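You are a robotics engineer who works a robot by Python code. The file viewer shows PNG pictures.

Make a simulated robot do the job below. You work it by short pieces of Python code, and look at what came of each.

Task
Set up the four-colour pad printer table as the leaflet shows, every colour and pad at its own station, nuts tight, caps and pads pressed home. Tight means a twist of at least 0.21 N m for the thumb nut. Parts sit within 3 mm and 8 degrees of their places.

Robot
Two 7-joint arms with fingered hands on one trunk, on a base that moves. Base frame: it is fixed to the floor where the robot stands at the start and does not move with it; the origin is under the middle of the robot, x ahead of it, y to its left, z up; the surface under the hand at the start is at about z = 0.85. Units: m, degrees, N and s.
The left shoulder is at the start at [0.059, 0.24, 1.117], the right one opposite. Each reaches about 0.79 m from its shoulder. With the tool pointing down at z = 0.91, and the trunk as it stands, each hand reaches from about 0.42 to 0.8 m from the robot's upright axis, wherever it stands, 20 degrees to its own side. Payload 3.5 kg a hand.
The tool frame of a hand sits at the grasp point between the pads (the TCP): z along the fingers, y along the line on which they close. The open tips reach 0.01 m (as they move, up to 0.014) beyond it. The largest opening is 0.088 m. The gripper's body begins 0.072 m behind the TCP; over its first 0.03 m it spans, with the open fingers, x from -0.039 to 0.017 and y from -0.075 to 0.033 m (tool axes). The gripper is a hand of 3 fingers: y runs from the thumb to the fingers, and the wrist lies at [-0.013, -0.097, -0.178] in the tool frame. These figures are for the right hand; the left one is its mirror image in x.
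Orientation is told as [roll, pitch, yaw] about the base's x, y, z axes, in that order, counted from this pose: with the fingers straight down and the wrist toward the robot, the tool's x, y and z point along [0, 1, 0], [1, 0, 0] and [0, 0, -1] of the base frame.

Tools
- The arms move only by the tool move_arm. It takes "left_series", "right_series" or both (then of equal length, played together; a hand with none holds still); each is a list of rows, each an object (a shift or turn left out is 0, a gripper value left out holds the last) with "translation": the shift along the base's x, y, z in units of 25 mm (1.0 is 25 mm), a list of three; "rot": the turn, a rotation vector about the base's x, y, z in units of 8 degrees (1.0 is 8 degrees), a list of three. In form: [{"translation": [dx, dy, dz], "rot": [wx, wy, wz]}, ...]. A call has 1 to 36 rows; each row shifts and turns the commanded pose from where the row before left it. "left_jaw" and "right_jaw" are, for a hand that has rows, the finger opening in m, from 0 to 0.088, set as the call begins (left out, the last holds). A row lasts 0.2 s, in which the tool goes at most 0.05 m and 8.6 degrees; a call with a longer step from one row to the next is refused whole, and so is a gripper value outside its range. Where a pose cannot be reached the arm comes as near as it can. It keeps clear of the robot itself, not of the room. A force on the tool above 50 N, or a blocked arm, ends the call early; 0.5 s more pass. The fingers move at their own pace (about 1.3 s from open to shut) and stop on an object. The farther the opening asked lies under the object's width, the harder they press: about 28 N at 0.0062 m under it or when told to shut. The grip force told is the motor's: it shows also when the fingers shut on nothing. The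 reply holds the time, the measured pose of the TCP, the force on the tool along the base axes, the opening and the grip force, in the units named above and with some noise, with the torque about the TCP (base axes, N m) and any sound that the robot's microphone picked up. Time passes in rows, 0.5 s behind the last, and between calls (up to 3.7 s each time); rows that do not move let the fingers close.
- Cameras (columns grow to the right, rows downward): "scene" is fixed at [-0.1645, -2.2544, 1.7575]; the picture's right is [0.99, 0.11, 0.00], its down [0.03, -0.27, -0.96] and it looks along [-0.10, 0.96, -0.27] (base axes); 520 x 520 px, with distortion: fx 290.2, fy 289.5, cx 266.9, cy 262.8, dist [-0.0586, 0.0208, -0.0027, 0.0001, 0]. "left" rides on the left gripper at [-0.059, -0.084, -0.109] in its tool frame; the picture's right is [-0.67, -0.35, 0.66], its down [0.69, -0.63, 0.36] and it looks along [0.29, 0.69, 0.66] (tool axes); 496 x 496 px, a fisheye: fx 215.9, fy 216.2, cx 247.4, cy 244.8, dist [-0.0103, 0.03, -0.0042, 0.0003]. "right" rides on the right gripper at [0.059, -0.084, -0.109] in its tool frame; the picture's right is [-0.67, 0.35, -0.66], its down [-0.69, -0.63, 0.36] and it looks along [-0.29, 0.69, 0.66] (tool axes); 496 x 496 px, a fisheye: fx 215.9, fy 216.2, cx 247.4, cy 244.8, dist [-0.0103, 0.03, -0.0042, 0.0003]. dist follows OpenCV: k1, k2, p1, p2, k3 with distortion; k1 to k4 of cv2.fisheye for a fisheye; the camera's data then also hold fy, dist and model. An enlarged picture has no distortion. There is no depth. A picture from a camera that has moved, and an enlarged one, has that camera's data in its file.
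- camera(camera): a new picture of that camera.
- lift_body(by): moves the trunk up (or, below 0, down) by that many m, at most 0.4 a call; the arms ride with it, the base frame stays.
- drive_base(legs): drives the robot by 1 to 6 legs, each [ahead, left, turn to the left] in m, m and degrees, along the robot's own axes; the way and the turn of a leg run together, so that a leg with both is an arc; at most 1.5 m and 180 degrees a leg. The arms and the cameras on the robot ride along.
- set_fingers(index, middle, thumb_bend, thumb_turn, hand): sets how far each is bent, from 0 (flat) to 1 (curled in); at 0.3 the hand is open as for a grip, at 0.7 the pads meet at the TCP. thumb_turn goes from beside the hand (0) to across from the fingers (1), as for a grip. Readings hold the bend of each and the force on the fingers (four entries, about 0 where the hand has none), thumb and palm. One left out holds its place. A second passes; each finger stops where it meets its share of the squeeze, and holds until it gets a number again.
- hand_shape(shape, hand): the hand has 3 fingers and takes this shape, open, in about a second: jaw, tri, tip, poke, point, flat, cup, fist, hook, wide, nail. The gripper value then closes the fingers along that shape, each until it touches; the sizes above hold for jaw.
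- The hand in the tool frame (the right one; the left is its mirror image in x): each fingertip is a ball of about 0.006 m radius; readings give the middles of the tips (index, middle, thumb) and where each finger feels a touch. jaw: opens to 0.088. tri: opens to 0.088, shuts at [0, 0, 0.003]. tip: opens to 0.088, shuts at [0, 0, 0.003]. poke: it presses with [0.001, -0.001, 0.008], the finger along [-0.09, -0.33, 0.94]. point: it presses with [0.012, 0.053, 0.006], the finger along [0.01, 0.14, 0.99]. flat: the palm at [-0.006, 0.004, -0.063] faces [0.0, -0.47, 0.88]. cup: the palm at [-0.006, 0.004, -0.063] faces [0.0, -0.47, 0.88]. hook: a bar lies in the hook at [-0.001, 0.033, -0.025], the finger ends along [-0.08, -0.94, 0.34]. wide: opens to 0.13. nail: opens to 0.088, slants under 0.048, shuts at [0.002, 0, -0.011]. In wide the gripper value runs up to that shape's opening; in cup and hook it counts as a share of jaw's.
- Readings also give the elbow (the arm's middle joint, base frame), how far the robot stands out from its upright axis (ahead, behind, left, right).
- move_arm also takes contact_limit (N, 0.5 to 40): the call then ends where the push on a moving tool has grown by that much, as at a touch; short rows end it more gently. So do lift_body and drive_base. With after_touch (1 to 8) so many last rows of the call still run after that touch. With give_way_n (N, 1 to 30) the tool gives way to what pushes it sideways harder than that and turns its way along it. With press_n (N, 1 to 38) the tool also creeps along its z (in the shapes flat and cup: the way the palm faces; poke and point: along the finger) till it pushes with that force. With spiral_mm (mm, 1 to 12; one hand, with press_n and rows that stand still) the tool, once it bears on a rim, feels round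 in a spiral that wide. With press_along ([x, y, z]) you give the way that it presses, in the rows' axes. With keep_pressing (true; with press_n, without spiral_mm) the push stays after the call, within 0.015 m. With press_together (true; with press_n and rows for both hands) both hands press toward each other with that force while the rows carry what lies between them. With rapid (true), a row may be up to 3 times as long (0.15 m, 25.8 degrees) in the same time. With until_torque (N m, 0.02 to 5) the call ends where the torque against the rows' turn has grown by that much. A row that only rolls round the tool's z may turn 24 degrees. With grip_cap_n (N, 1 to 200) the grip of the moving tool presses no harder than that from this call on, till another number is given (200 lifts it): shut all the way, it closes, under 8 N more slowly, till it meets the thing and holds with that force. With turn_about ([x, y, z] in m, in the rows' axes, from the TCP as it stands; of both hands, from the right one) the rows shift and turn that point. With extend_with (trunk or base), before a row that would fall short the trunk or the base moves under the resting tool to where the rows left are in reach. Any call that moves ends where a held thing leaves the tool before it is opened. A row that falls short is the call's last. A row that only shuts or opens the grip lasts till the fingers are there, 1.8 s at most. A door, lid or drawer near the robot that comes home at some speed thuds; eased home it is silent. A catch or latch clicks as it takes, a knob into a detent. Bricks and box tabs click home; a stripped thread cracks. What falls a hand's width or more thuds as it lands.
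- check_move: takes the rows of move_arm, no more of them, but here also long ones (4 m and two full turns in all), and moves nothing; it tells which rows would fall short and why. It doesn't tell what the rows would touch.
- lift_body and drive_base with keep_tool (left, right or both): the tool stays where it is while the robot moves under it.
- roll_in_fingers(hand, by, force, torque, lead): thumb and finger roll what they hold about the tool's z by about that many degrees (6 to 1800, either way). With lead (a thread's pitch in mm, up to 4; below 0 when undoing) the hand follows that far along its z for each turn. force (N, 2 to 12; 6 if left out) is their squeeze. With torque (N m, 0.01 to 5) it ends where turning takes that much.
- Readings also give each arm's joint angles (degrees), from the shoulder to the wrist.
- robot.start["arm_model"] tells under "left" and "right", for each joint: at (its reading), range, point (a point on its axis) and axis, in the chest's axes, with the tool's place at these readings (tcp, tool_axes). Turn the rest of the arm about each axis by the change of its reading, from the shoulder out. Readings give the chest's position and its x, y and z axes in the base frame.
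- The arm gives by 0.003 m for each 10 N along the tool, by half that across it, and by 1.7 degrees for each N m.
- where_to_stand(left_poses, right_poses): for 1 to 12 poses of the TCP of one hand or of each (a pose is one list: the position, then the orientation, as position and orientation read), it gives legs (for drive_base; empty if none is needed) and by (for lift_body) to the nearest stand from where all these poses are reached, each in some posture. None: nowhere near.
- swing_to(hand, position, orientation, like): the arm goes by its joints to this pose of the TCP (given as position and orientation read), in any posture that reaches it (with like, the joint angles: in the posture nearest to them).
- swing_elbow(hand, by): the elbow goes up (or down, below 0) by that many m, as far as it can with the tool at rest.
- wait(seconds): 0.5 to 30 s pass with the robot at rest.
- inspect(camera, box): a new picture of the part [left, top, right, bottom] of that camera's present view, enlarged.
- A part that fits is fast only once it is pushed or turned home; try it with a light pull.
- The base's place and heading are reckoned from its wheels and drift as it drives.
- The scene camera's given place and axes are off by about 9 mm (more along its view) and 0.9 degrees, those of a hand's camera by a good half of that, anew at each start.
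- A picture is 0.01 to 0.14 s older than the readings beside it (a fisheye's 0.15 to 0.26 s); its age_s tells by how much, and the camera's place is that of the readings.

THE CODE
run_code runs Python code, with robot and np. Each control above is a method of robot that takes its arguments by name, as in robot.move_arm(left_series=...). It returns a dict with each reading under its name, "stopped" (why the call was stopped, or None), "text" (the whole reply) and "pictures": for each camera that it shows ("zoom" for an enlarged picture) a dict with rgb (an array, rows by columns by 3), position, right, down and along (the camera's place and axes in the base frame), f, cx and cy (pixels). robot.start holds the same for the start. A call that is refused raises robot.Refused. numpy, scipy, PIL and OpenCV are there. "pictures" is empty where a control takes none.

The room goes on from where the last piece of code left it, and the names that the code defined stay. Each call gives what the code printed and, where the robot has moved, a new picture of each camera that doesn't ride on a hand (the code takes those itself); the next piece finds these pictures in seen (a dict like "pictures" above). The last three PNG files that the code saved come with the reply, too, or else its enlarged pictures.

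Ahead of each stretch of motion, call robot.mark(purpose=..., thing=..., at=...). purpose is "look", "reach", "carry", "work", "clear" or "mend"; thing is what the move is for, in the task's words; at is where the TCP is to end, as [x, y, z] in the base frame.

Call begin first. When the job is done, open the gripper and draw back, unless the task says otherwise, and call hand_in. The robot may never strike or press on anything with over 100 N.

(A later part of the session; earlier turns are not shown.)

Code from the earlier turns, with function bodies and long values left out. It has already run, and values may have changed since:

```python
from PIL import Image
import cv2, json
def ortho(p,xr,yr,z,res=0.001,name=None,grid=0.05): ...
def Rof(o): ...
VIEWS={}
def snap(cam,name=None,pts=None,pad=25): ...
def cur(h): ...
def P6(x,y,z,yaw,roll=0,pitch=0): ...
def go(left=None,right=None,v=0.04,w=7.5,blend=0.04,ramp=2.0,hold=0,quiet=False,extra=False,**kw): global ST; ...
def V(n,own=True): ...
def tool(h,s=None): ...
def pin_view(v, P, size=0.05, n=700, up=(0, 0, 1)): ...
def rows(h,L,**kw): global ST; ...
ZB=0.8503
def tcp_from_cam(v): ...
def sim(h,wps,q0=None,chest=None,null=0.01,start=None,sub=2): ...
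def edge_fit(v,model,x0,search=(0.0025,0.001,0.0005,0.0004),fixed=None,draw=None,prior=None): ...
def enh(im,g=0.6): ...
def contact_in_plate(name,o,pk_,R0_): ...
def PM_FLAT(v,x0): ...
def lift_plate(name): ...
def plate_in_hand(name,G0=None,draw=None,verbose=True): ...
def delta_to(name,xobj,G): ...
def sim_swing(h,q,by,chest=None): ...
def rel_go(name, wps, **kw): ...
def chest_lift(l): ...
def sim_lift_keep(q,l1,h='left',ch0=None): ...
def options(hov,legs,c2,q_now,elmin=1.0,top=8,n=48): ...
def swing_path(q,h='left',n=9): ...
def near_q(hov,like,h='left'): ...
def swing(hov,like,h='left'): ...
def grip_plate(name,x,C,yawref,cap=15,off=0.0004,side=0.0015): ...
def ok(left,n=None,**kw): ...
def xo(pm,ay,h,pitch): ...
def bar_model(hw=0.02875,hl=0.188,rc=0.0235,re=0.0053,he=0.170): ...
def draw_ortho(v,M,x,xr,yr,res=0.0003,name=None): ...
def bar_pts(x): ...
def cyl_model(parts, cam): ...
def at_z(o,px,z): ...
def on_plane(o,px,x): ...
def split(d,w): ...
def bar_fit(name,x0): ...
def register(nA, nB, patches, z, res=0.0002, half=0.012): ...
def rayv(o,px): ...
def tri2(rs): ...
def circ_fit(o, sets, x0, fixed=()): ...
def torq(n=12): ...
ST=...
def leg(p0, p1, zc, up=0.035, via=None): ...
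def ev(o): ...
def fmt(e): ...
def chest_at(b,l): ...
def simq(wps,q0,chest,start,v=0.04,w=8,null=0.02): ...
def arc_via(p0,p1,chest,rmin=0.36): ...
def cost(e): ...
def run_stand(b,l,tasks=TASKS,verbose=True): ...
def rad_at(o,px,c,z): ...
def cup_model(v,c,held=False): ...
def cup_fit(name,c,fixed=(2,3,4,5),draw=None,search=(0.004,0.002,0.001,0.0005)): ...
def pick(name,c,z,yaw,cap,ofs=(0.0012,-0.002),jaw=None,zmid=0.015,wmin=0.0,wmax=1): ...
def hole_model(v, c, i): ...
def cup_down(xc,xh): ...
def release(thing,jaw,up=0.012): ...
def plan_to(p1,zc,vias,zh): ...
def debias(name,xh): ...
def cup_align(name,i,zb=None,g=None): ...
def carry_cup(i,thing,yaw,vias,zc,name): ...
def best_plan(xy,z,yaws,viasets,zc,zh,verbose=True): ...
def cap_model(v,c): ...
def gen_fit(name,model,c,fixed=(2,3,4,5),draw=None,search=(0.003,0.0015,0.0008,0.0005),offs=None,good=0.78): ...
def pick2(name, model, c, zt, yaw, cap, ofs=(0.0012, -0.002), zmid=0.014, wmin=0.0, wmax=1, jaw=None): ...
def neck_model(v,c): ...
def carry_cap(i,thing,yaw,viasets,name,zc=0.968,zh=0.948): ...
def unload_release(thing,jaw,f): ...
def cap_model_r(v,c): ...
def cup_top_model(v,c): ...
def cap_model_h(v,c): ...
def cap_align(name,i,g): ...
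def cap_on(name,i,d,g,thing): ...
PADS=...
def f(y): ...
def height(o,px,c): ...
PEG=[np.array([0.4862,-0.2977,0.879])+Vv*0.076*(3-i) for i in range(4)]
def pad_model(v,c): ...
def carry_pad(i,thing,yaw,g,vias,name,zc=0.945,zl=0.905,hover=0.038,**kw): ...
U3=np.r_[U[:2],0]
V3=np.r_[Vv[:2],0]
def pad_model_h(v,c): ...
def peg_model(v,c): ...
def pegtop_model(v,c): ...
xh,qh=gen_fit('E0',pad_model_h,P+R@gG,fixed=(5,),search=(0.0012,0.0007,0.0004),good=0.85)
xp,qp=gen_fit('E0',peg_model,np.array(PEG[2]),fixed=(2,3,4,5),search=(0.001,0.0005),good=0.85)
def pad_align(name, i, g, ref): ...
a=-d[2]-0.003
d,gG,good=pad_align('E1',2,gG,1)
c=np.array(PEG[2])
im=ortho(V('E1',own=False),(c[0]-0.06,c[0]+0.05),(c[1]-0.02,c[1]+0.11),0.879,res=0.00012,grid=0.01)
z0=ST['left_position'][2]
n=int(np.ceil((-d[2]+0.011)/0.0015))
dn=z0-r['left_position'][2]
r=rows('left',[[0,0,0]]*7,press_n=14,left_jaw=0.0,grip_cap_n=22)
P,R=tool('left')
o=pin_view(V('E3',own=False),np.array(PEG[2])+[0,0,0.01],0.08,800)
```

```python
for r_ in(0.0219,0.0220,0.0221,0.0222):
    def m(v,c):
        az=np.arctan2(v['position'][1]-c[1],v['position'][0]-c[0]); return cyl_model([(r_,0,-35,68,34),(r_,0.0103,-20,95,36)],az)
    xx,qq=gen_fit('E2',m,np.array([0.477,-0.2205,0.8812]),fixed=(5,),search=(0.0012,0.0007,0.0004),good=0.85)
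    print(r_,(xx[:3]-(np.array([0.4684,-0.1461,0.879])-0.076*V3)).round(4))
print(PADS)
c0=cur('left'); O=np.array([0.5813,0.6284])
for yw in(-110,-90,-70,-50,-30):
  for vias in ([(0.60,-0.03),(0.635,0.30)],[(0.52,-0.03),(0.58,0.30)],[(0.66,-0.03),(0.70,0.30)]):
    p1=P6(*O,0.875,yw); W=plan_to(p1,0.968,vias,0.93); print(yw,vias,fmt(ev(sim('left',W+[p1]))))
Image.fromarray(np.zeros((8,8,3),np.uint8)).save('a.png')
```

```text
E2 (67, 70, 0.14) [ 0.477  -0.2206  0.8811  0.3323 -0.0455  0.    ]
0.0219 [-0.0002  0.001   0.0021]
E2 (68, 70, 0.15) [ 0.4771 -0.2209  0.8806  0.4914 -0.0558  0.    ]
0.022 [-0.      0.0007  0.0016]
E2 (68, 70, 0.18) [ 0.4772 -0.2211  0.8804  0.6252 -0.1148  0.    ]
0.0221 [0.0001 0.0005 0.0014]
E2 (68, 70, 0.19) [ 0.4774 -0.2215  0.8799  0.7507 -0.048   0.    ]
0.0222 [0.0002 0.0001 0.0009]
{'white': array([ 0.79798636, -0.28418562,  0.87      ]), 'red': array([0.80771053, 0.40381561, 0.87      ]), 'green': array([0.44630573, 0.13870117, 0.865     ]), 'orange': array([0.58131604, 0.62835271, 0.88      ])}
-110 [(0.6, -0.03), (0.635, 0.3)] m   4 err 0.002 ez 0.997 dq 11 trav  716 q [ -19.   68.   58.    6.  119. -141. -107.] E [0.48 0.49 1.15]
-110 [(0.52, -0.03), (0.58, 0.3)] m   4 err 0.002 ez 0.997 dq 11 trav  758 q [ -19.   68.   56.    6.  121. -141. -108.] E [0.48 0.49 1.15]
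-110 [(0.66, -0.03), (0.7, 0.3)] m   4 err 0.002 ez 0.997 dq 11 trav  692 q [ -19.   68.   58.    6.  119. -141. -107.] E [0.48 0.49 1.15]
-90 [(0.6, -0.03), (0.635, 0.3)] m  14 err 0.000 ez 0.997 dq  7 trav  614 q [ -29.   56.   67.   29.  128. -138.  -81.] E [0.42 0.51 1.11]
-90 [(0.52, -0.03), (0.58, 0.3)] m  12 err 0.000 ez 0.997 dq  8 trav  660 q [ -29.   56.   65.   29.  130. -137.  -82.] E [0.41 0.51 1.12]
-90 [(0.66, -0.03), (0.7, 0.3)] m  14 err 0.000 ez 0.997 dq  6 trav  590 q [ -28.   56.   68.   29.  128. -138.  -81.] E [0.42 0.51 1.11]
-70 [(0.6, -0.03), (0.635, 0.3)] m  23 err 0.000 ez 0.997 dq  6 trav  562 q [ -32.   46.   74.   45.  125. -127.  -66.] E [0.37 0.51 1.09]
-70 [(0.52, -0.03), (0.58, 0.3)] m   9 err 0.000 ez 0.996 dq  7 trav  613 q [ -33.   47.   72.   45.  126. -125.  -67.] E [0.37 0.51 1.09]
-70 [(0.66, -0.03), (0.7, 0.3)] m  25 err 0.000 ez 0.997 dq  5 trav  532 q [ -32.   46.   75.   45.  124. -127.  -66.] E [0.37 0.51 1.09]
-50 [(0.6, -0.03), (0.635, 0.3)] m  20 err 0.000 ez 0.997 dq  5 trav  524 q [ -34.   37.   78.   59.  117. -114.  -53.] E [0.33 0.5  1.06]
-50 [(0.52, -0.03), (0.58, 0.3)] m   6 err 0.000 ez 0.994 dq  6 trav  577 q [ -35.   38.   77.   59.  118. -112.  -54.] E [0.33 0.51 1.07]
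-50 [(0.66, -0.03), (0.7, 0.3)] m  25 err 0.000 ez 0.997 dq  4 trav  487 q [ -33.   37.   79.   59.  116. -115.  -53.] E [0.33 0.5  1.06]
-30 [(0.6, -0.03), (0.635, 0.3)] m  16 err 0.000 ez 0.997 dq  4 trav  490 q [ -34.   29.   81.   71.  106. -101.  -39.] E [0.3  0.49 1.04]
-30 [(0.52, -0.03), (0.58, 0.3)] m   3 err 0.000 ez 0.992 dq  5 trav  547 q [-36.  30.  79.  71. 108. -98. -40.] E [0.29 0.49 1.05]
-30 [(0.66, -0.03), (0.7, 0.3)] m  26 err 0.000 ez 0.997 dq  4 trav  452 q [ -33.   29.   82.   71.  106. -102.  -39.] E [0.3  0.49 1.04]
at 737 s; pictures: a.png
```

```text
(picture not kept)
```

```python
RP=0.0222
def pad_model(v,c):
    az=np.arctan2(v['position'][1]-c[1],v['position'][0]-c[0])
    return cyl_model([(RP,0.0009,-55,65,30),(RP,0.0112,-55,85,32)],az)
def pad_model_h(v,c):
    az=np.arctan2(v['position'][1]-c[1],v['position'][0]-c[0])
    return cyl_model([(RP,0.0009,-35,68,34),(RP,0.0112,-20,90,36)],az)
r=unload_release('green pad',0.056,12)
yw=-55; R=Rof(np.array([0,0,float(yw)])); h=np.r_[O,0]-R@[0,-0.002,0]
p1=P6(h[0],h[1],0.875,yw); W=plan_to(p1,0.972,[(0.60,-0.04),(0.66,0.30)],0.928); W[0][2]=0.945; W[-2]=P6(h[0]+0.006,h[1]-0.025,0.95,yw)
print(fmt(ev(sim('left',W+[p1])))); k=ok(W+[p1]); print(k)
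if k[0]:
    robot.mark(purpose='reach',thing='orange pad',at=[float(h[0]),float(h[1]),0.875])
    r=go(W,v=0.048,blend=0.05,hold=2,left_jaw=0.062)
    snap('left','F0',[np.r_[O,ZB],np.r_[O,ZB+0.06]],pad=30)
    v=V('F0',own=False); o=pin_view(v,np.r_[O,ZB+0.028],0.11,800); Image.fromarray(enh(o['rgb'],0.8)).save('a.png')
    Image.fromarray(cv2.resize(v['rgb'],(800,800),interpolation=cv2.INTER_AREA)).save('b.png')
    xo,qo=gen_fit('F0',pad_model,np.r_[O,ZB],draw='c.png',good=0.75)
```

```text
unloaded [-2.1, 2.0, 2.0]
m  23 err 0.000 ez 1.000 dq  6 trav  505 q [ -33.   39.   78.   55.  119. -118.  -56.] E [0.34 0.5  1.07]
(True, 'every row is in reach')
t=744.9 stopped=None
 left pos [0.5841, 0.628, 0.9261] ori [-0.4, 0.2, -55.0] F [0.5, -0.3, -0.7] T [0.01, -0.02, 0.02] w 0.0598 grip 0.1 elbow [0.33, 0.52, 1.09] q [-39, 40, 78, 64, 127, -121, -46]
 base [0.1166, 0.1081, -46.1] chest [0.1108, 0.113, 1.2335]
 left_mean force: [-0.28, -0.09, 0.24]
 right_mean force: [0.03, -0.14, 0.17]
 left joints allow a turn about the tool's z of: [170.0, -240.0]
F0 (62, 62, 0.23) [0.5828 0.6288 0.8503 0.     0.     0.    ]
at 745 s; pictures: scene, a.png, b.png, c.png
```

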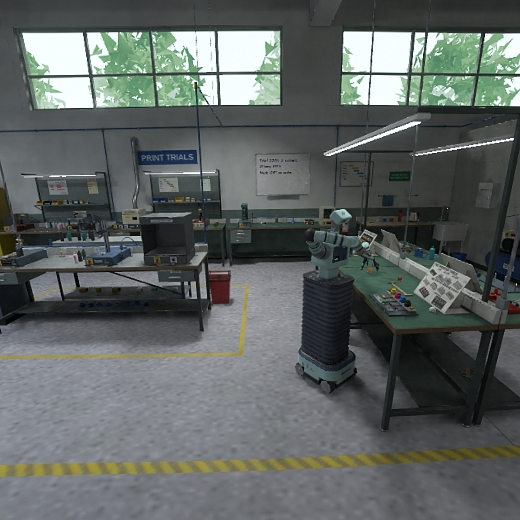

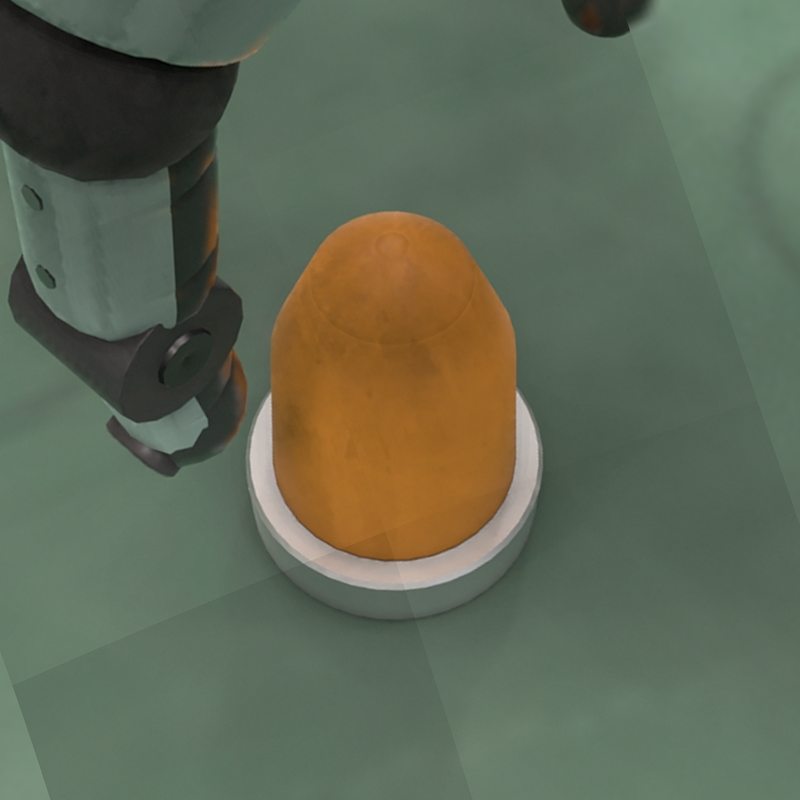

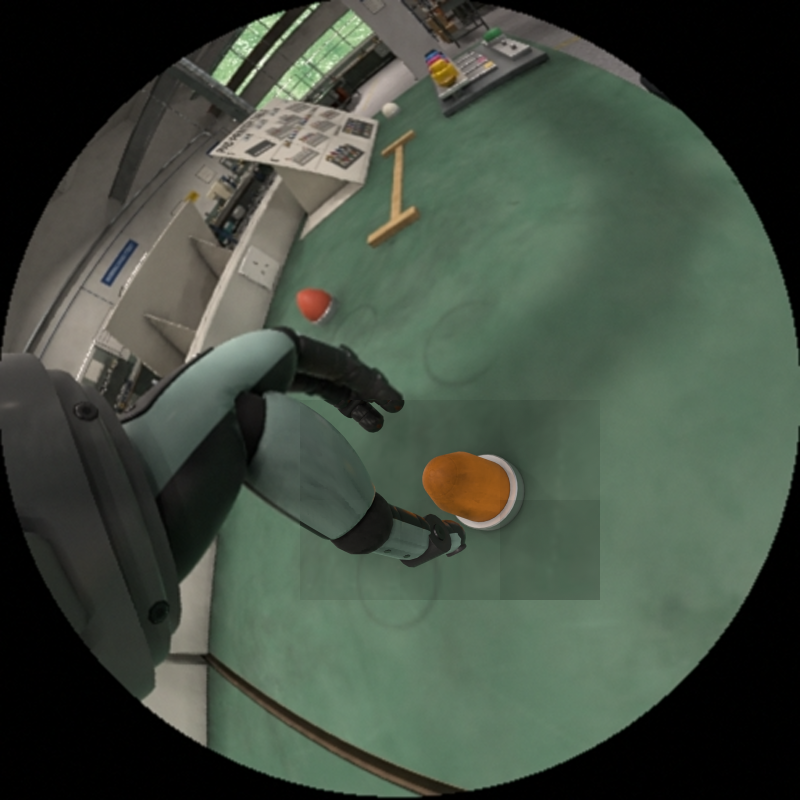

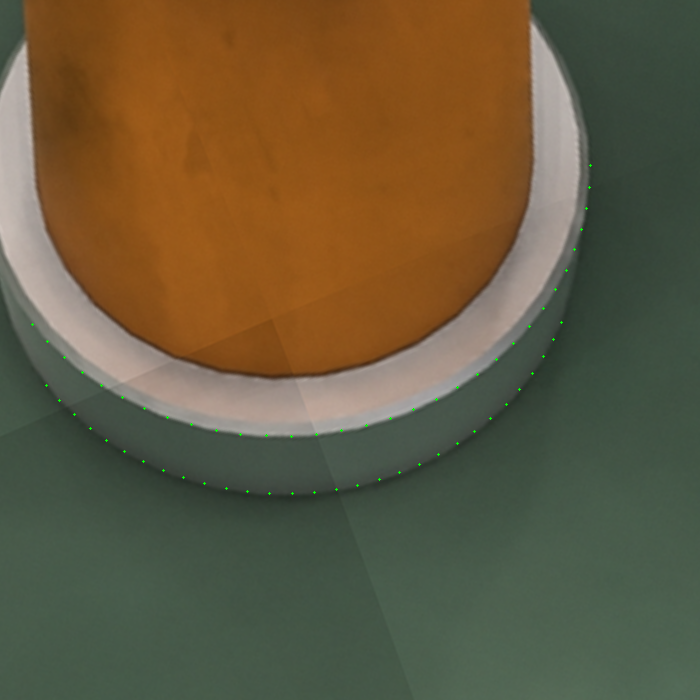

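```python
k=pick2('F0',pad_model,xo,0.026,-55,10,ofs=(0.0005,-0.002),wmin=0.02,wmax=0.042); print(k)
P,R=tool('left'); snap('left','F0c',[P,xo[:3]],pad=25)
o=pin_view(V('F0c',own=False),xo[:3]+[0,0,0.025],0.10,800); Image.fromarray(enh(o['rgb'],0.8)).save('a.png')
xh,qh=gen_fit('F0c',pad_model_h,xo,fixed=(5,),search=(0.002,0.001,0.0005),draw='c.png',good=0.8)
P,R=tcp_from_cam(VIEWS['F0c']); gO=R.T@(xh[:3]-P); print('in hand',gO.round(4))
for yw in(-125,-110,-95):
  for vias in([(0.66,0.30),(0.56,-0.04)],[(0.64,0.30),(0.50,-0.06)]):
    Rr=Rof(np.array([0,0,float(yw)])); h=np.array(PEG[3])-Rr@[gO[0],gO[1],0]
    p1=P6(h[0],h[1],0.905,yw); W=plan_to(p1,0.975,vias,0.943); print(yw,fmt(ev(sim('left',W+[p1]))))
```

```text
F0b (61, 62, 0.37) [0.583  0.6293 0.8464 0.     0.     0.    ]
trim [-0.0009 -0.     -0.0049]
t=749.0 stopped=None
 left pos [0.5847, 0.6264, 0.872] ori [-0.1, 0.0, -55.1] F [0.1, 0.4, 0.7] T [0.03, 0.01, 0.03] w 0.0291 grip 6.9 elbow [0.34, 0.5, 1.07] q [-34, 39, 78, 56, 119, -117, -56]
   tips [[-0.0049, 0.0167, 0.003], [0.0097, 0.0165, 0.0031], [-0.0007, -0.0251, 0.0024]] ff [2.9, 1.5, 0.0, 0.1, 4.6, 0.0]
 base [0.1167, 0.1082, -46.1] chest [0.1109, 0.113, 1.2335]
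 left_mean force: [-0.23, 0.17, -0.12]
 left_touch: [[-0.0051, 0.0133, 0.0031], [0.0087, 0.0112, 0.0033], [-0.0013, -0.0197, 0.0033]]
 right_mean force: [0.04, -0.04, 0.12]
 left joints allow a turn about the tool's z of: [160.0, -250.0]
False
F0c (70, 70, 0.2) [0.584  0.6292 0.8493 0.3496 0.7196 0.    ]
in hand [ 0.0002 -0.0026  0.0232]
-125 m  20 err 0.000 ez 1.019 dq  6 trav  603 q [ 54.   6. -23.  57.  81. -89. -24.] E [0.47 0.05 1.06]
-125 m  12 err 0.000 ez 1.008 dq  7 trav  637 q [ 54.   6. -22.  57.  81. -89. -24.] E [0.47 0.05 1.06]
-110 m  17 err 0.000 ez 1.011 dq  5 trav  616 q [ 50.   7. -25.  66.  70. -84.  -6.] E [0.47 0.06 1.04]
-110 m   9 err 0.000 ez 1.000 dq  6 trav  652 q [ 50.   7. -24.  66.  70. -84.  -6.] E [0.47 0.06 1.04]
-95 m  14 err 0.000 ez 1.004 dq  5 trav  636 q [ 47.   8. -28.  72.  59. -81.  13.] E [0.47 0.08 1.03]
-95 m   6 err 0.000 ez 0.992 dq  6 trav  675 q [ 47.   8. -28.  72.  59. -81.  13.] E [0.47 0.08 1.03]
at 749 s; pictures: scene, a.png, c.png
```

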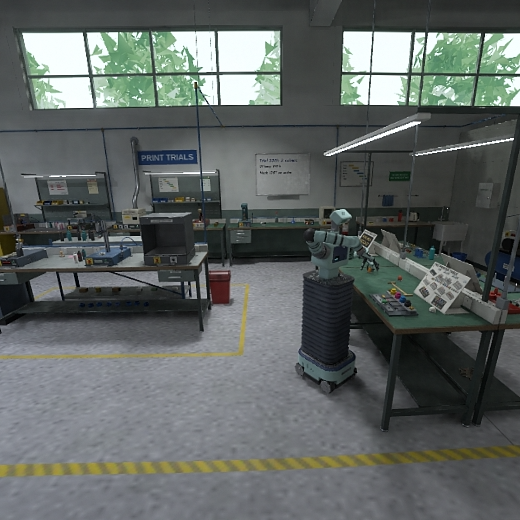

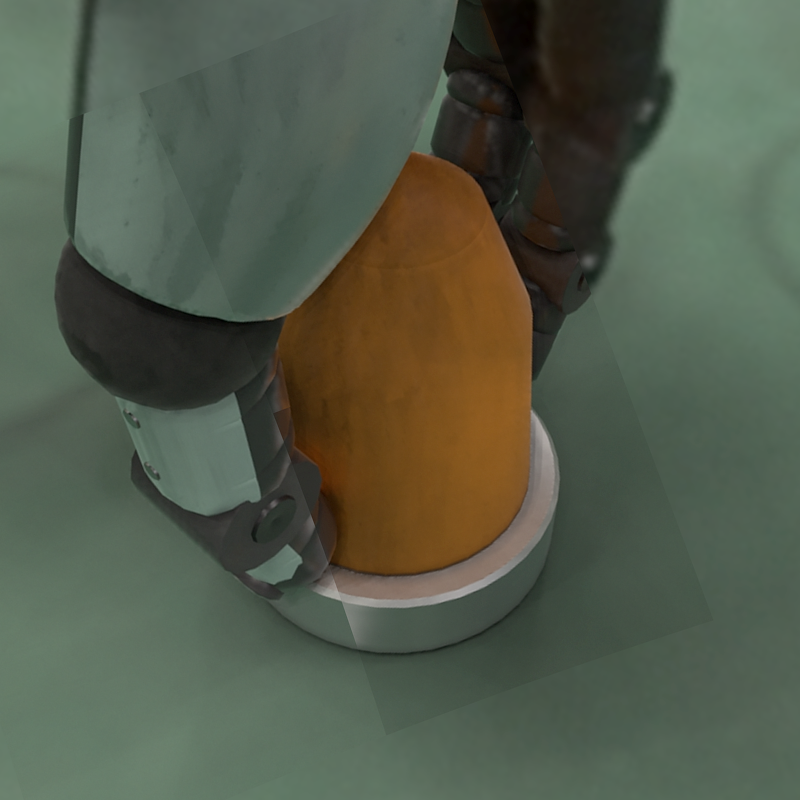

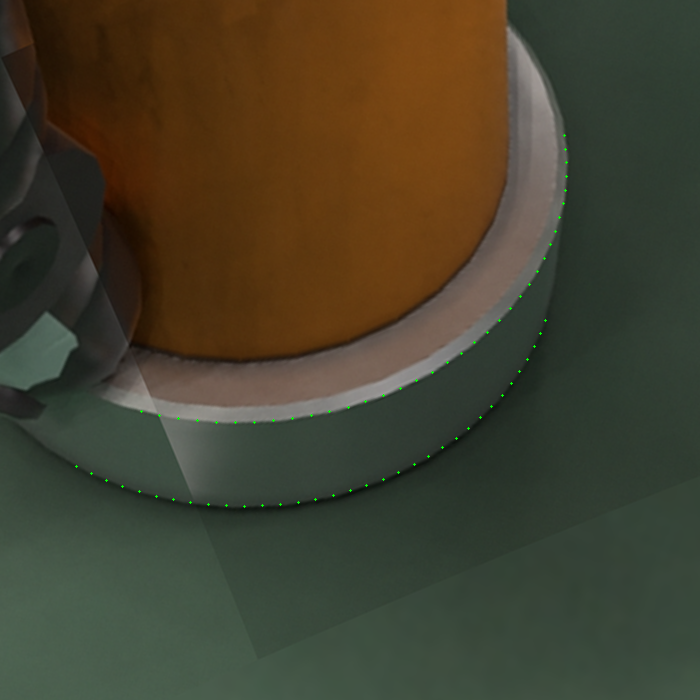

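```python
carry_pad(3,'orange pad',-112,gO,[(0.66,0.30),(0.585,-0.04)],'F1',zc=0.977,zl=0.93)
OFFS=[(0,0,0)]+[(a*r_,b*r_,0) for r_ in(0.0012,0.0025,0.004) for a,b in((1,0),(-1,0),(0,1),(0,-1),(.7,.7),(-.7,.7),(.7,-.7),(-.7,-.7))]
def ring_model(v,c):
    az=np.arctan2(v['position'][1]-c[1],v['position'][0]-c[0])
    return cyl_model([(RP,0.0112,-100,100,60)],az)
P,R=tcp_from_cam(VIEWS['F1'])
xh,qh=gen_fit('F1',pad_model_h,P+R@gO,fixed=(5,),search=(0.0012,0.0007,0.0004),good=0.9,offs=OFFS); o1=edge_fit.last
gO=R.T@(xh[:3]-P); print('in hand',gO.round(4))
xp,qp=gen_fit('F1',peg_model,np.array(PEG[3]),fixed=(2,3,4,5),search=(0.001,0.0005),good=0.9,offs=OFFS); o2=edge_fit.last
xq,qq=gen_fit('F1',ring_model,np.array(PEG[2]),fixed=(2,3,4,5),search=(0.001,0.0005),good=0.85,offs=OFFS); o3=edge_fit.last
Image.fromarray(np.hstack([enh(o['rgb'],0.8) for o in(o1,o2,o3)])).save('b.png'); print(xq[:3]-xp[:3],0.076*V3)
```

```text
m  21 err 0.000 ez 1.018 dq  5 trav  587 q [ 50.   7. -25.  65.  71. -84.  -9.] E [0.47 0.06 1.05]
(True, 'every row is in reach')
t=755.7 stopped=None
 left pos [0.4863, -0.2998, 0.9401] ori [0.1, -0.1, -111.7] F [-0.2, 0.3, -0.9] T [-0.01, -0.01, -0.01] w 0.0264 grip 10.1 elbow [0.5, 0.07, 1.06] q [53, 13, -30, 72, 78, -86, 0]
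   tips [[-0.0049, 0.0167, 0.003], [0.0088, 0.0142, 0.0036], [-0.0003, -0.0238, 0.0019]] ff [6.3, 3.5, 0.1, 0.1, 8.9, 0.0]
 base [0.1167, 0.1081, -46.1] chest [0.1133, 0.1083, 1.2324]
 left_mean force: [-0.1, -0.43, -0.93]
 left_touch: [[-0.0041, 0.0124, 0.0028], [0.0085, 0.0109, 0.0031], [-0.0014, -0.0203, 0.0029]]
 right_mean force: [0.43, 0.36, -0.09]
 left joints allow a turn about the tool's z of: [50.0, -100.0]
F1 (70, 70, 0.21) [ 0.4882 -0.2966  0.9148  0.5883 -1.3393  0.    ]
in hand [ 0.0003 -0.003   0.0246]
F1 (24, 24, 0.0) [ 0.4865 -0.2958  0.879   0.      0.      0.    ]
F1 (54, 60, 0.61) [ 0.4777 -0.2203  0.879   0.      0.      0.    ]
[-0.0087722   0.07543058  0.        ] [-0.00876158  0.07549328  0.        ]
at 756 s; pictures: scene, a.png
```

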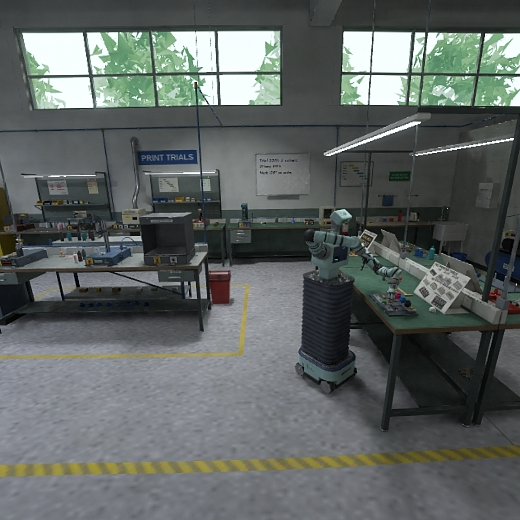

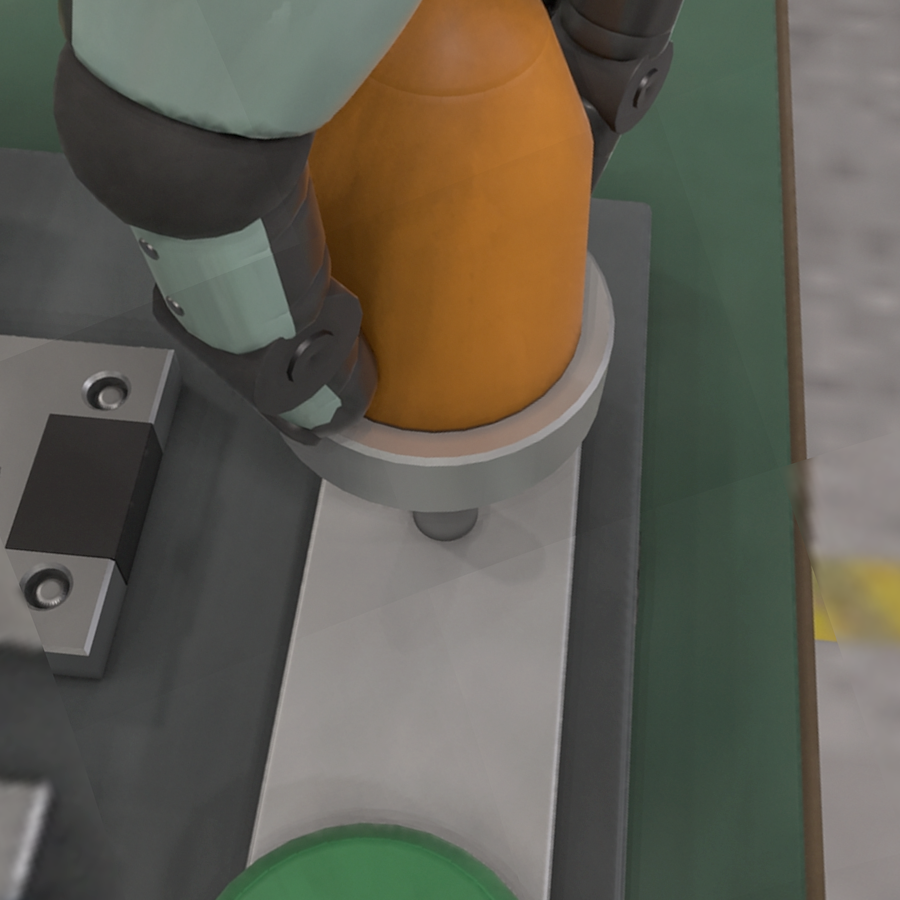

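```python
def pad_align(name,i,g,ref,model):
    P,R=tcp_from_cam(VIEWS[name])
    xh,qh=gen_fit(name,pad_model_h,P+R@np.array(g),fixed=(5,),search=(0.0012,0.0007,0.0004),good=0.9,offs=OFFS); o1=edge_fit.last
    xq,qq=gen_fit(name,model,np.array(PEG[ref]),fixed=(2,3,4,5),search=(0.001,0.0005),good=0.85,offs=OFFS); o2=edge_fit.last
    Image.fromarray(np.hstack([enh(o['rgb'],0.8) for o in(o1,o2)])).save('b.png')
    tg=xq[:3]-(i-ref)*0.076*V3; d=tg+[0,0,0.009]-xh[:3]; gi=R.T@(xh[:3]-P); print('in hand',gi.round(4),'delta to peg top',d.round(4))
    return d,gi,(qh[0]>0.75*qh[1] and qq[0]>0.7*qq[1])
def pad_on(name,i,d,g,ref,model):
    a=-d[2]-0.003
    r=rows('left',[[d[0]*0.4,d[1]*0.4,-a*0.35],[d[0]*0.4,d[1]*0.4,-a*0.4],[d[0]*0.2,d[1]*0.2,-a*0.25],[0,0,0],[0,0,0]],quiet=True)
    pts=lambda:[tool('left')[0],PEG[i],PEG[ref],(np.array(PEG[i])+PEG[ref])/2]
    snap('left',name,pts(),pad=45); d,g,good=pad_align(name,i,g,ref,model)
    if not good or np.hypot(*d[:2])>0.003: print('check'); return False
    z0=r['left_position'][2]; n=int(np.ceil((-d[2]+0.011)/0.0015))
    r=rows('left',[[d[0],d[1],-0.0002]]+[[0,0,-0.0015]]*n,contact_limit=3.5); dn=z0-r['left_position'][2]; print('down',round(dn,4),'of gap',round(-d[2],4))
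    snap('left',name+'b',pts(),pad=45); pad_align(name+'b',i,g,ref,model)
    o=pin_view(V(name+'b',own=False),np.array(PEG[i])+[0,0,0.01],0.08,800); Image.fromarray(enh(o['rgb'],0.8)).save('a.png')
    return dn>-d[2]+0.004
print(pad_on('F2',3,xp[:3]+[0,0,0.009]-xh[:3],gO,2,ring_model))
```

```text
F2 (70, 70, 0.19) [ 0.4854 -0.2965  0.891   0.564  -1.43    0.    ]
F2 (33, 60, 0.85) [ 0.4785 -0.2219  0.879   0.      0.      0.    ]
in hand [ 0.0002 -0.0032  0.0242] delta to peg top [ 0.0018 -0.0009 -0.003 ]
check
False
at 757 s; pictures: scene, b.png
```

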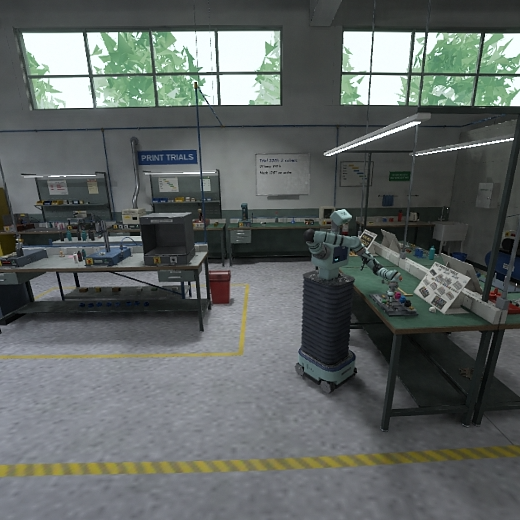

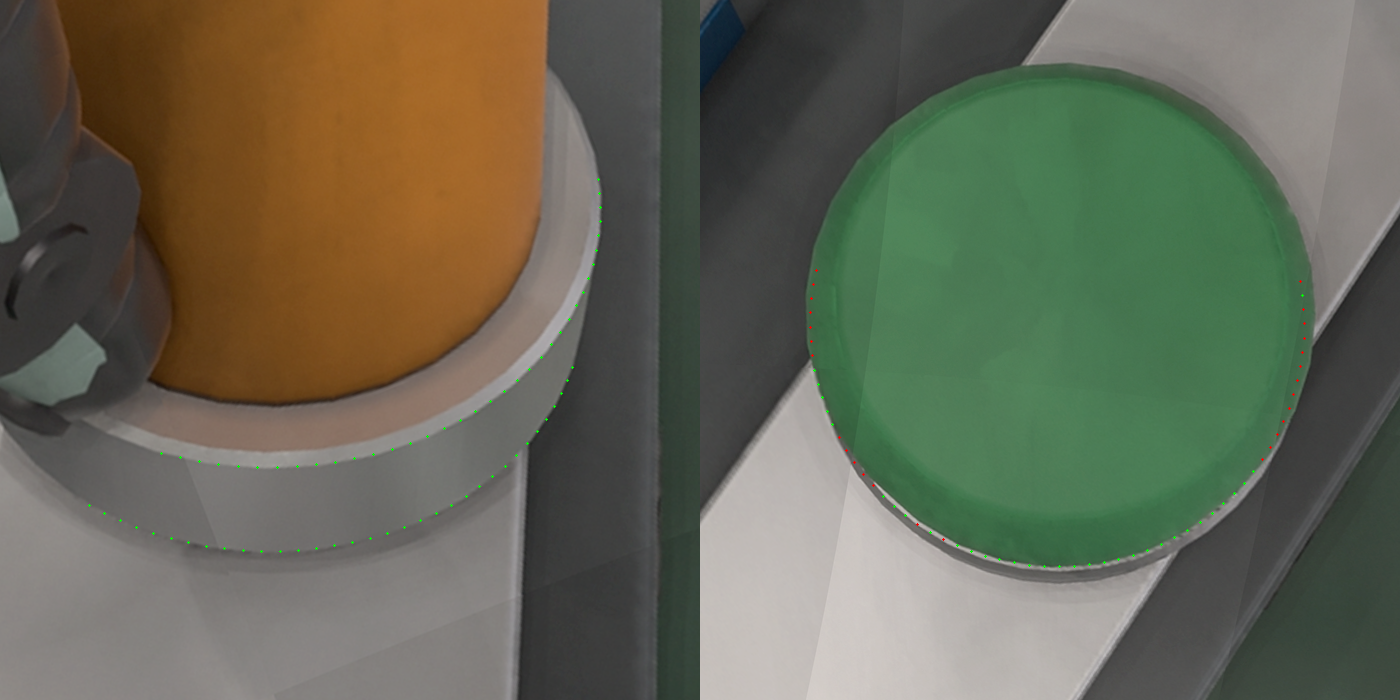

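```python
def nb_model(v,c):
    az=np.arctan2(v['position'][1]-c[1],v['position'][0]-c[0])
    M=cyl_model([(RP,0.0009,-50,50,30),(RP,0.0112,-45,45,24)],az)
    for s in np.linspace(-0.05,-0.034,8):
        for sg in(-1,1): M.append((sg*0.0197*U3+s*V3,sg*U3))
    return M
def nb_fit(name,c):
    v=V(name,own=False); best=None
    for d in OFFS:
        x0=np.r_[np.array(c)+d,0,0,0]; M=nb_model(v,x0)[:54]; x,q=edge_fit(v,M,x0,search=(0.0006,0.0004),fixed=(2,3,4,5))
        if best is None or q[0]>best[1][0]: best=(x,q)
    x,q=edge_fit(v,nb_model(v,best[0])[:54],best[0],search=(0.0004,),fixed=(2,3,4,5),draw=(None,700)); print(name,q,x.round(4)); return x
a1=nb_fit('F1',PEG[2]); o1=edge_fit.last; a2=nb_fit('F2',PEG[2]); o2=edge_fit.last
Image.fromarray(np.hstack([enh(o['rgb'],0.8) for o in(o1,o2)])).save('b.png')
c=np.array(PEG[3]); ims=[ortho(V(n,own=False),(c[0]-0.035,c[0]+0.06),(c[1]-0.01,c[1]+0.07),0.879,res=0.00012,grid=0.01) for n in('F1','F2')]; Image.fromarray(enh(np.hstack(ims),0.8)).save('a.png')
```

```text
F1 (50, 54, 0.5) [ 0.4785 -0.2213  0.879   0.      0.      0.    ]
F2 (39, 54, 0.58) [ 0.4776 -0.2212  0.879   0.      0.      0.    ]
at 757 s; pictures: b.png, a.png
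```

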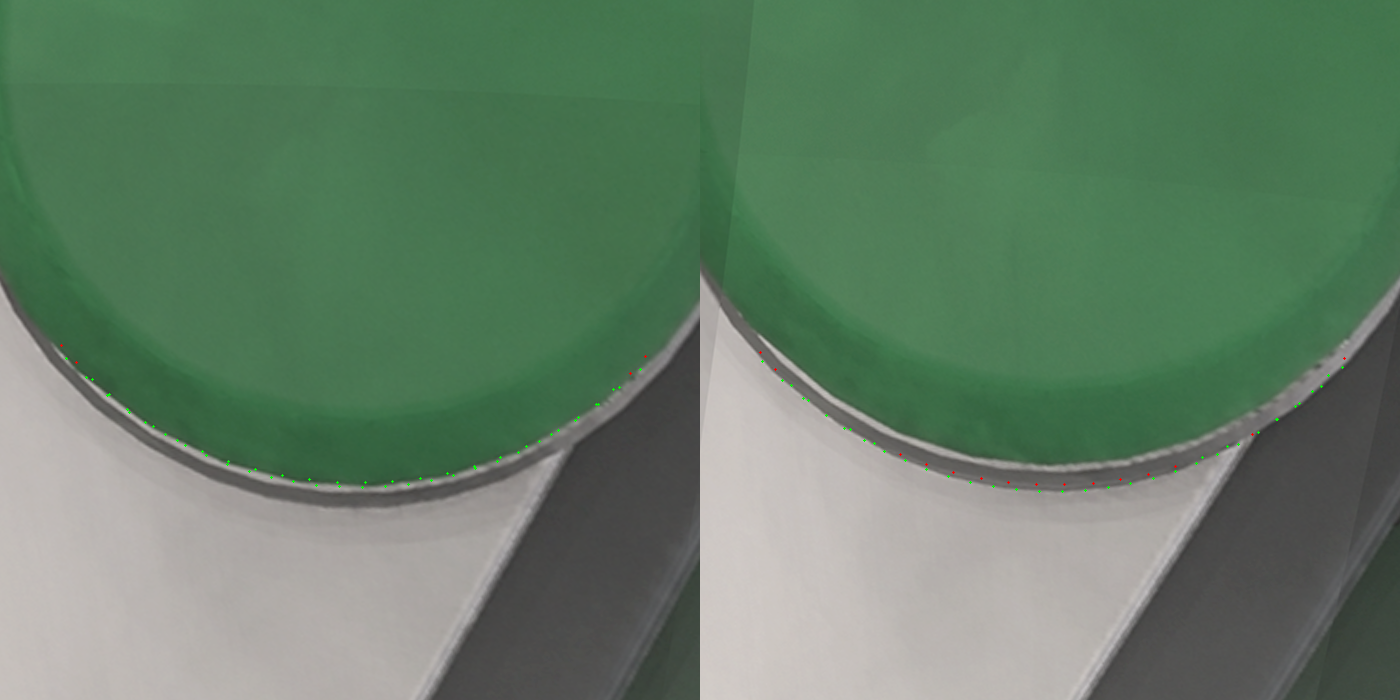

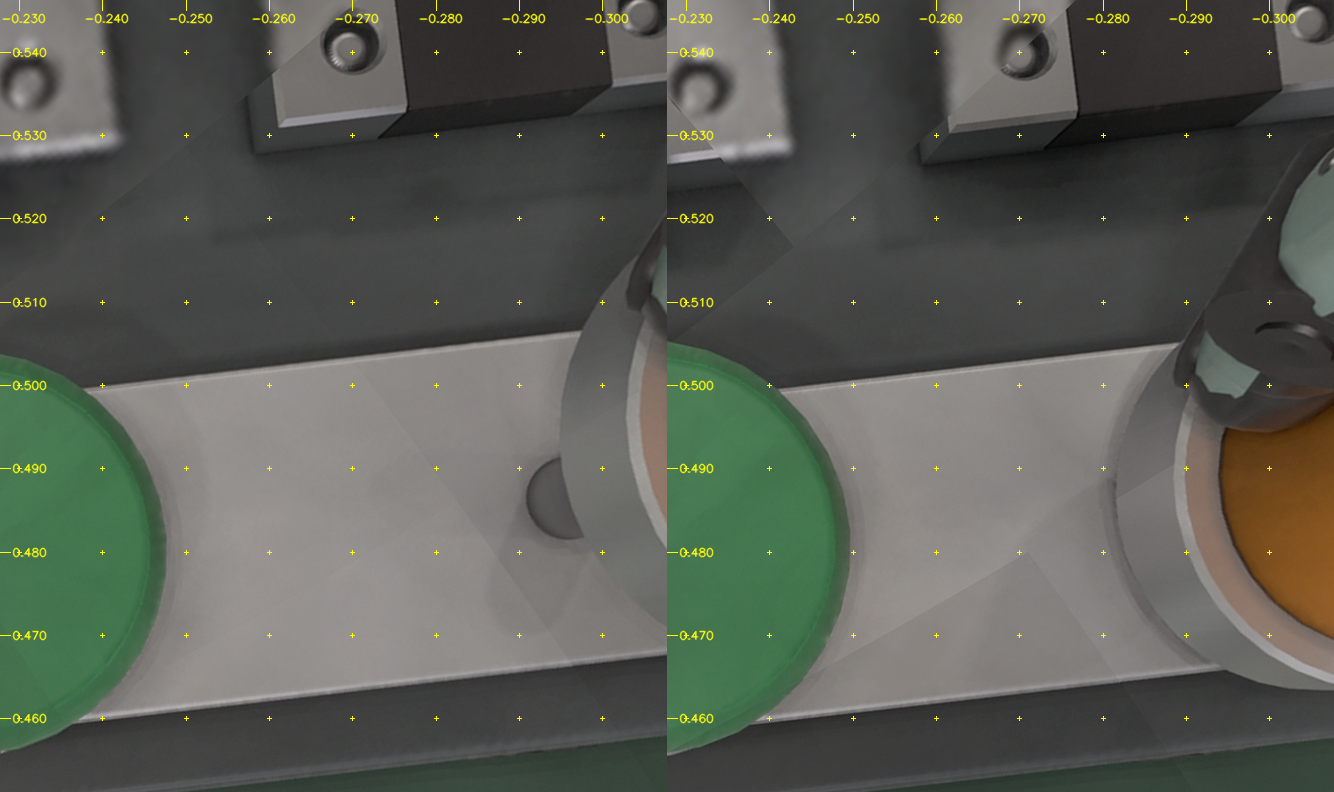

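```python
def pad_down(name,i,d,thing):
    z0=ST['left_position'][2]; n=int(np.ceil((-d[2]+0.011)/0.0015))
    r=rows('left',[[d[0],d[1],-0.0004]]+[[0,0,-0.0015]]*n,contact_limit=3.5); dn=z0-r['left_position'][2]; print('down',round(dn,4),'of gap',round(-d[2],4))
    good=dn>-d[2]+0.004
    if good:
        robot.mark(purpose='work',thing=thing,at=[float(a) for a in r['left_position']])
        r=rows('left',[[0,0,0]]*7,press_n=14,left_jaw=0.0,grip_cap_n=22)
    P,R=tool('left'); snap('left',name,[P,PEG[i],np.array(PEG[i])+0.04*V3],pad=30)
    P,R=tcp_from_cam(VIEWS[name]); gen_fit(name,pad_model_h,np.array(PEG[i]),fixed=(5,),search=(0.0012,0.0007,0.0004),good=0.9,offs=OFFS)
    o=pin_view(V(name,own=False),np.array(PEG[i])+[0,0,0.012],0.085,800); Image.fromarray(enh(o['rgb'],0.8)).save('a.png')
    return good
print(pad_down('F3',3,np.array([0.0008,0.0001,-0.003]),'orange pad'))
```

```text
t=758.6 stopped=stopped in row 6 (left hand): the force on the tool changed by as much as was asked; the commanded pose now lies on the row's line, as far along as the tool got
 left pos [0.4821, -0.3004, 0.9119] ori [0.1, -0.1, -111.7] F [-1.3, 0.8, 0.2] T [0.01, 0.0, 0.02] w 0.0273 grip 10.5 elbow [0.5, 0.07, 1.06] q [52, 12, -33, 70, 76, -81, -3]
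   tips [[-0.0049, 0.0167, 0.003], [0.0088, 0.0142, 0.0036], [-0.0003, -0.0238, 0.0019]] ff [6.4, 3.5, 0.0, 0.1, 9.1, 0.0]
 base [0.1167, 0.1081, -46.1] chest [0.112, 0.1096, 1.2308]
 left_touch: [[-0.0032, 0.0131, 0.0033], [0.0085, 0.011, 0.003], [-0.0014, -0.0193, 0.0028]]
 left joints allow a turn about the tool's z of: [40.0, -100.0]
 stopped in row 6 (left hand): the force on the tool changed by as much as was asked; the commanded pose now lies on the row's line, as far along as the tool got
down 0.003 of gap 0.003
F3 (70, 70, 0.19) [ 0.4847 -0.2973  0.8889  0.6858 -1.4484  0.    ]
False
at 759 s; pictures: scene, a.png
```

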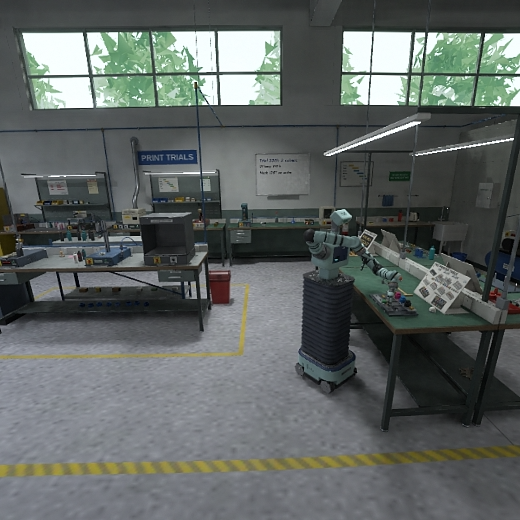

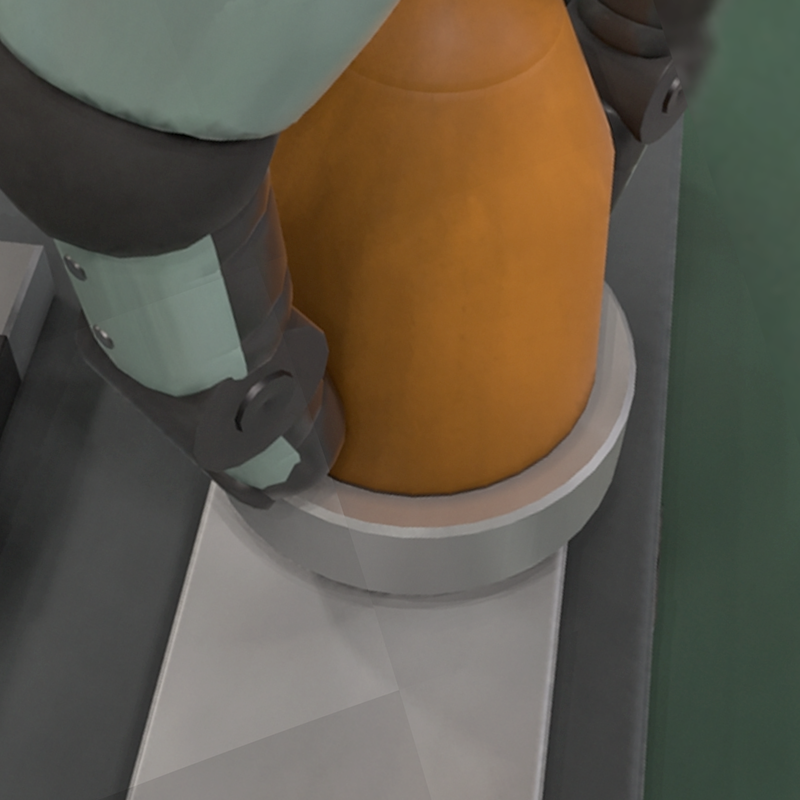

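```python
P,R=tool('left'); snap('left','F4',[P,PEG[3],np.array(PEG[3])+0.04*V3,[0.535,-0.265,0.879],PEG[2]],pad=35)
def rail_lat(name,c,s0=0.028,s1=0.05):
    v=V(name,own=False); M=[(sg*0.0198*U3+s*V3,sg*U3) for s in np.linspace(s0,s1,12) for sg in(-1,1)]
    x0=np.r_[c,0,0,0]; x,q=edge_fit(v,M,x0,search=(0.0025,0.001,0.0005),fixed=(1,2,3,4,5)); return (x[:3]-c)@U3,q
for n in('F1','F2','F3','F4'): print(n,rail_lat(n,np.array(PEG[3])))
print(register('F1','F4',[(0.534,-0.266),(0.536,-0.272)],0.879,half=0.008))
xh,qh=gen_fit('F4',pad_model_h,np.array(PEG[3])+[0,0,0.009],fixed=(5,),search=(0.0012,0.0007,0.0004),good=0.9,offs=OFFS)
print('peg in F1',xp[:3],(xp[:3]-PEG[3])@U3,'pad lat',(xh[:3]-PEG[3])@U3)
c=np.array(PEG[3]); ims=[ortho(V(n,own=False),(c[0]-0.035,c[0]+0.06),(c[1]-0.01,c[1]+0.07),0.879,res=0.00012,grid=0.01) for n in('F1','F4')]; Image.fromarray(enh(np.hstack(ims),0.8)).save('a.png')
```

```text
F1 (np.float64(0.00031140454146021666), (24, 24, 0.71))
F2 (np.float64(-5.100861434692295e-06), (24, 24, 0.14))
F3 (np.float64(0.00036976772443539417), (12, 24, 1.44))
F4 (np.float64(0.0003690165490328739), (12, 24, 1.44))
[[ 0.0006     -0.0022      0.83180761]
 [ 0.0006     -0.0022      0.87437975]]
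F4 (69, 70, 0.19) [ 0.4847 -0.2972  0.8889  0.6838 -1.4584  0.    ]
peg in F1 [ 0.4864765  -0.29577129  0.879     ] 0.000497007418649602 pad lat -0.001437190492998505
at 759 s; pictures: a.png
```

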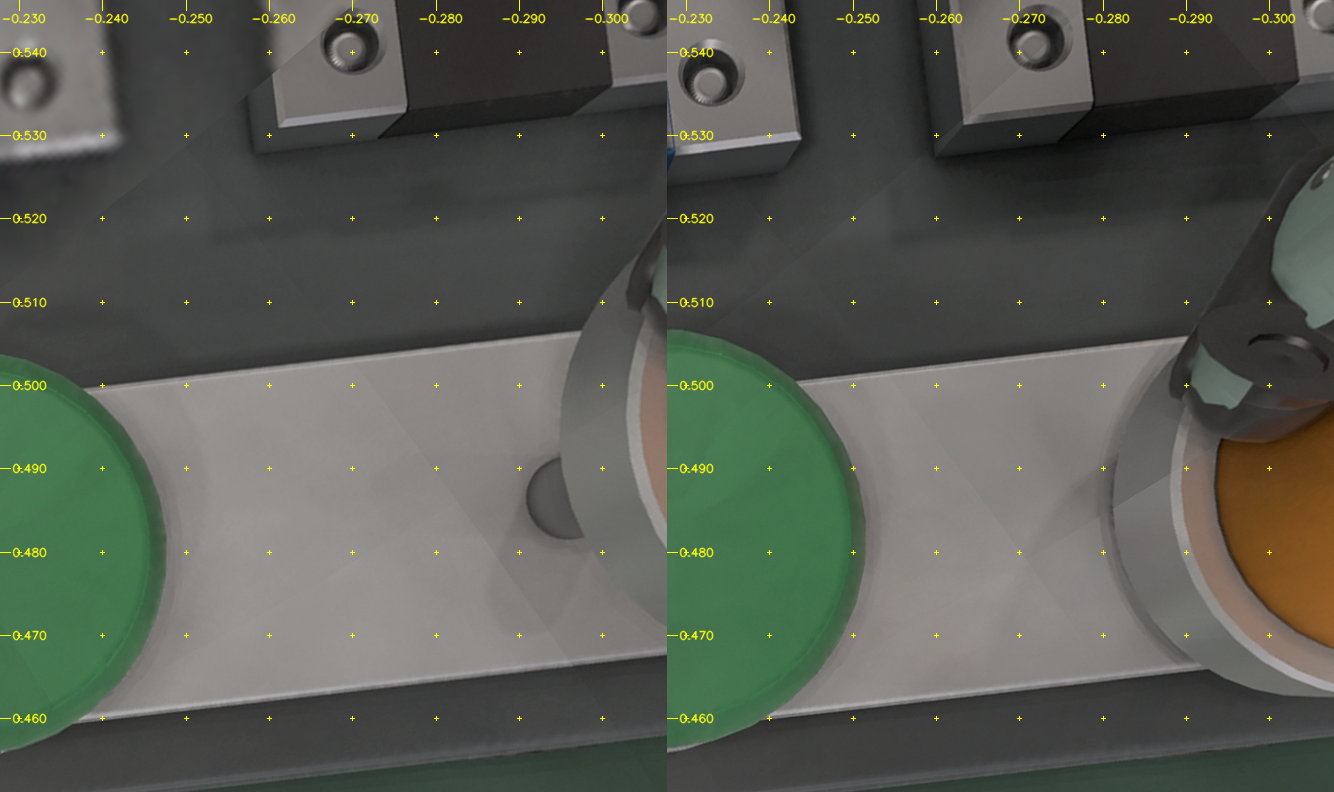

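```python
z0=ST['left_position'][2]
r=rows('left',[[0.0023,-0.0008,0.0004],[0,0,0]]+[[0,0,-0.0015]]*8,contact_limit=3.5); dn=z0-r['left_position'][2]; print('down',round(dn,4))
if dn>0.004:
    robot.mark(purpose='work',thing='orange pad',at=[float(a) for a in r['left_position']])
    r=rows('left',[[0,0,0]]*7,press_n=14,left_jaw=0.0,grip_cap_n=22)
P,R=tool('left'); snap('left','F5',[P,PEG[3],np.array(PEG[3])+0.04*V3,[0.535,-0.265,0.879]],pad=35)
print(register('F1','F5',[(0.534,-0.266),(0.536,-0.272)],0.879,half=0.008))
xh,qh=gen_fit('F5',pad_model_h,np.array(PEG[3])+[0,0,0.009-dn],fixed=(5,),search=(0.0012,0.0007,0.0004),good=0.9,offs=OFFS)
o=pin_view(V('F5',own=False),np.array(PEG[3])+[0,0,0.012],0.085,800); Image.fromarray(enh(o['rgb'],0.8)).save('a.png')
```

```text
t=761.3 stopped=stopped in row 10 (left hand): the force on the tool changed by as much as was asked; the commanded pose now lies on the row's line, as far along as the tool got
 left pos [0.4847, -0.3008, 0.9026] ori [0.1, -0.1, -111.7] F [1.1, -3.6, -0.1] T [-0.05, 0.01, 0.02] w 0.0268 grip 10.0 elbow [0.49, 0.07, 1.05] q [52, 12, -33, 68, 76, -80, -5]
   tips [[-0.0049, 0.0167, 0.003], [0.0093, 0.0151, 0.0027], [-0.0003, -0.0238, 0.0019]] ff [7.1, 4.2, 0.0, 0.0, 8.1, 0.1]
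 base [0.1167, 0.1081, -46.1] chest [0.1121, 0.1089, 1.2309]
 left_touch: [[-0.0039, 0.0141, 0.0027], [0.0075, 0.0125, 0.0019], [0.0001, -0.0206, 0.0021]]
 left joints allow a turn about the tool's z of: [40.0, -100.0]
 heard: snap
 stopped in row 10 (left hand): the force on the tool changed by as much as was asked; the commanded pose now lies on the row's line, as far along as the tool got
down 0.0093
t=763.0 stopped=None
 left pos [0.4854, -0.3021, 0.902] ori [0.2, -0.3, -111.5] F [1.5, -0.9, 13.7] T [0.01, 0.0, 0.05] w 0.0236 grip 22.1 elbow [0.49, 0.07, 1.05] q [52, 12, -33, 67, 75, -79, -6]
   tips [[-0.0064, 0.0158, 0.0027], [0.0107, 0.014, 0.003], [0.0, -0.0231, 0.0023]] ff [14.7, 7.6, 0.0, 0.1, 22.7, 0.1]
 base [0.1167, 0.1081, -46.1] chest [0.1114, 0.1104, 1.2323]
 left_mean force: [2.22, -0.76, 10.99]
 left_touch: [[-0.0062, 0.0126, 0.0026], [0.0073, 0.0103, 0.0033], [0.0005, -0.0208, 0.0019]]
 right_mean force: [-0.12, -0.01, 0.04]
 left joints allow a turn about the tool's z of: [40.0, -100.0]
[[ 0.0004     -0.0008      0.81860596]
 [ 0.0002     -0.0008      0.87788761]]
F5 (66, 70, 0.27) [ 0.4868 -0.2974  0.8767  2.7412  2.0132  0.    ]
at 763 s; pictures: scene, a.png
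```

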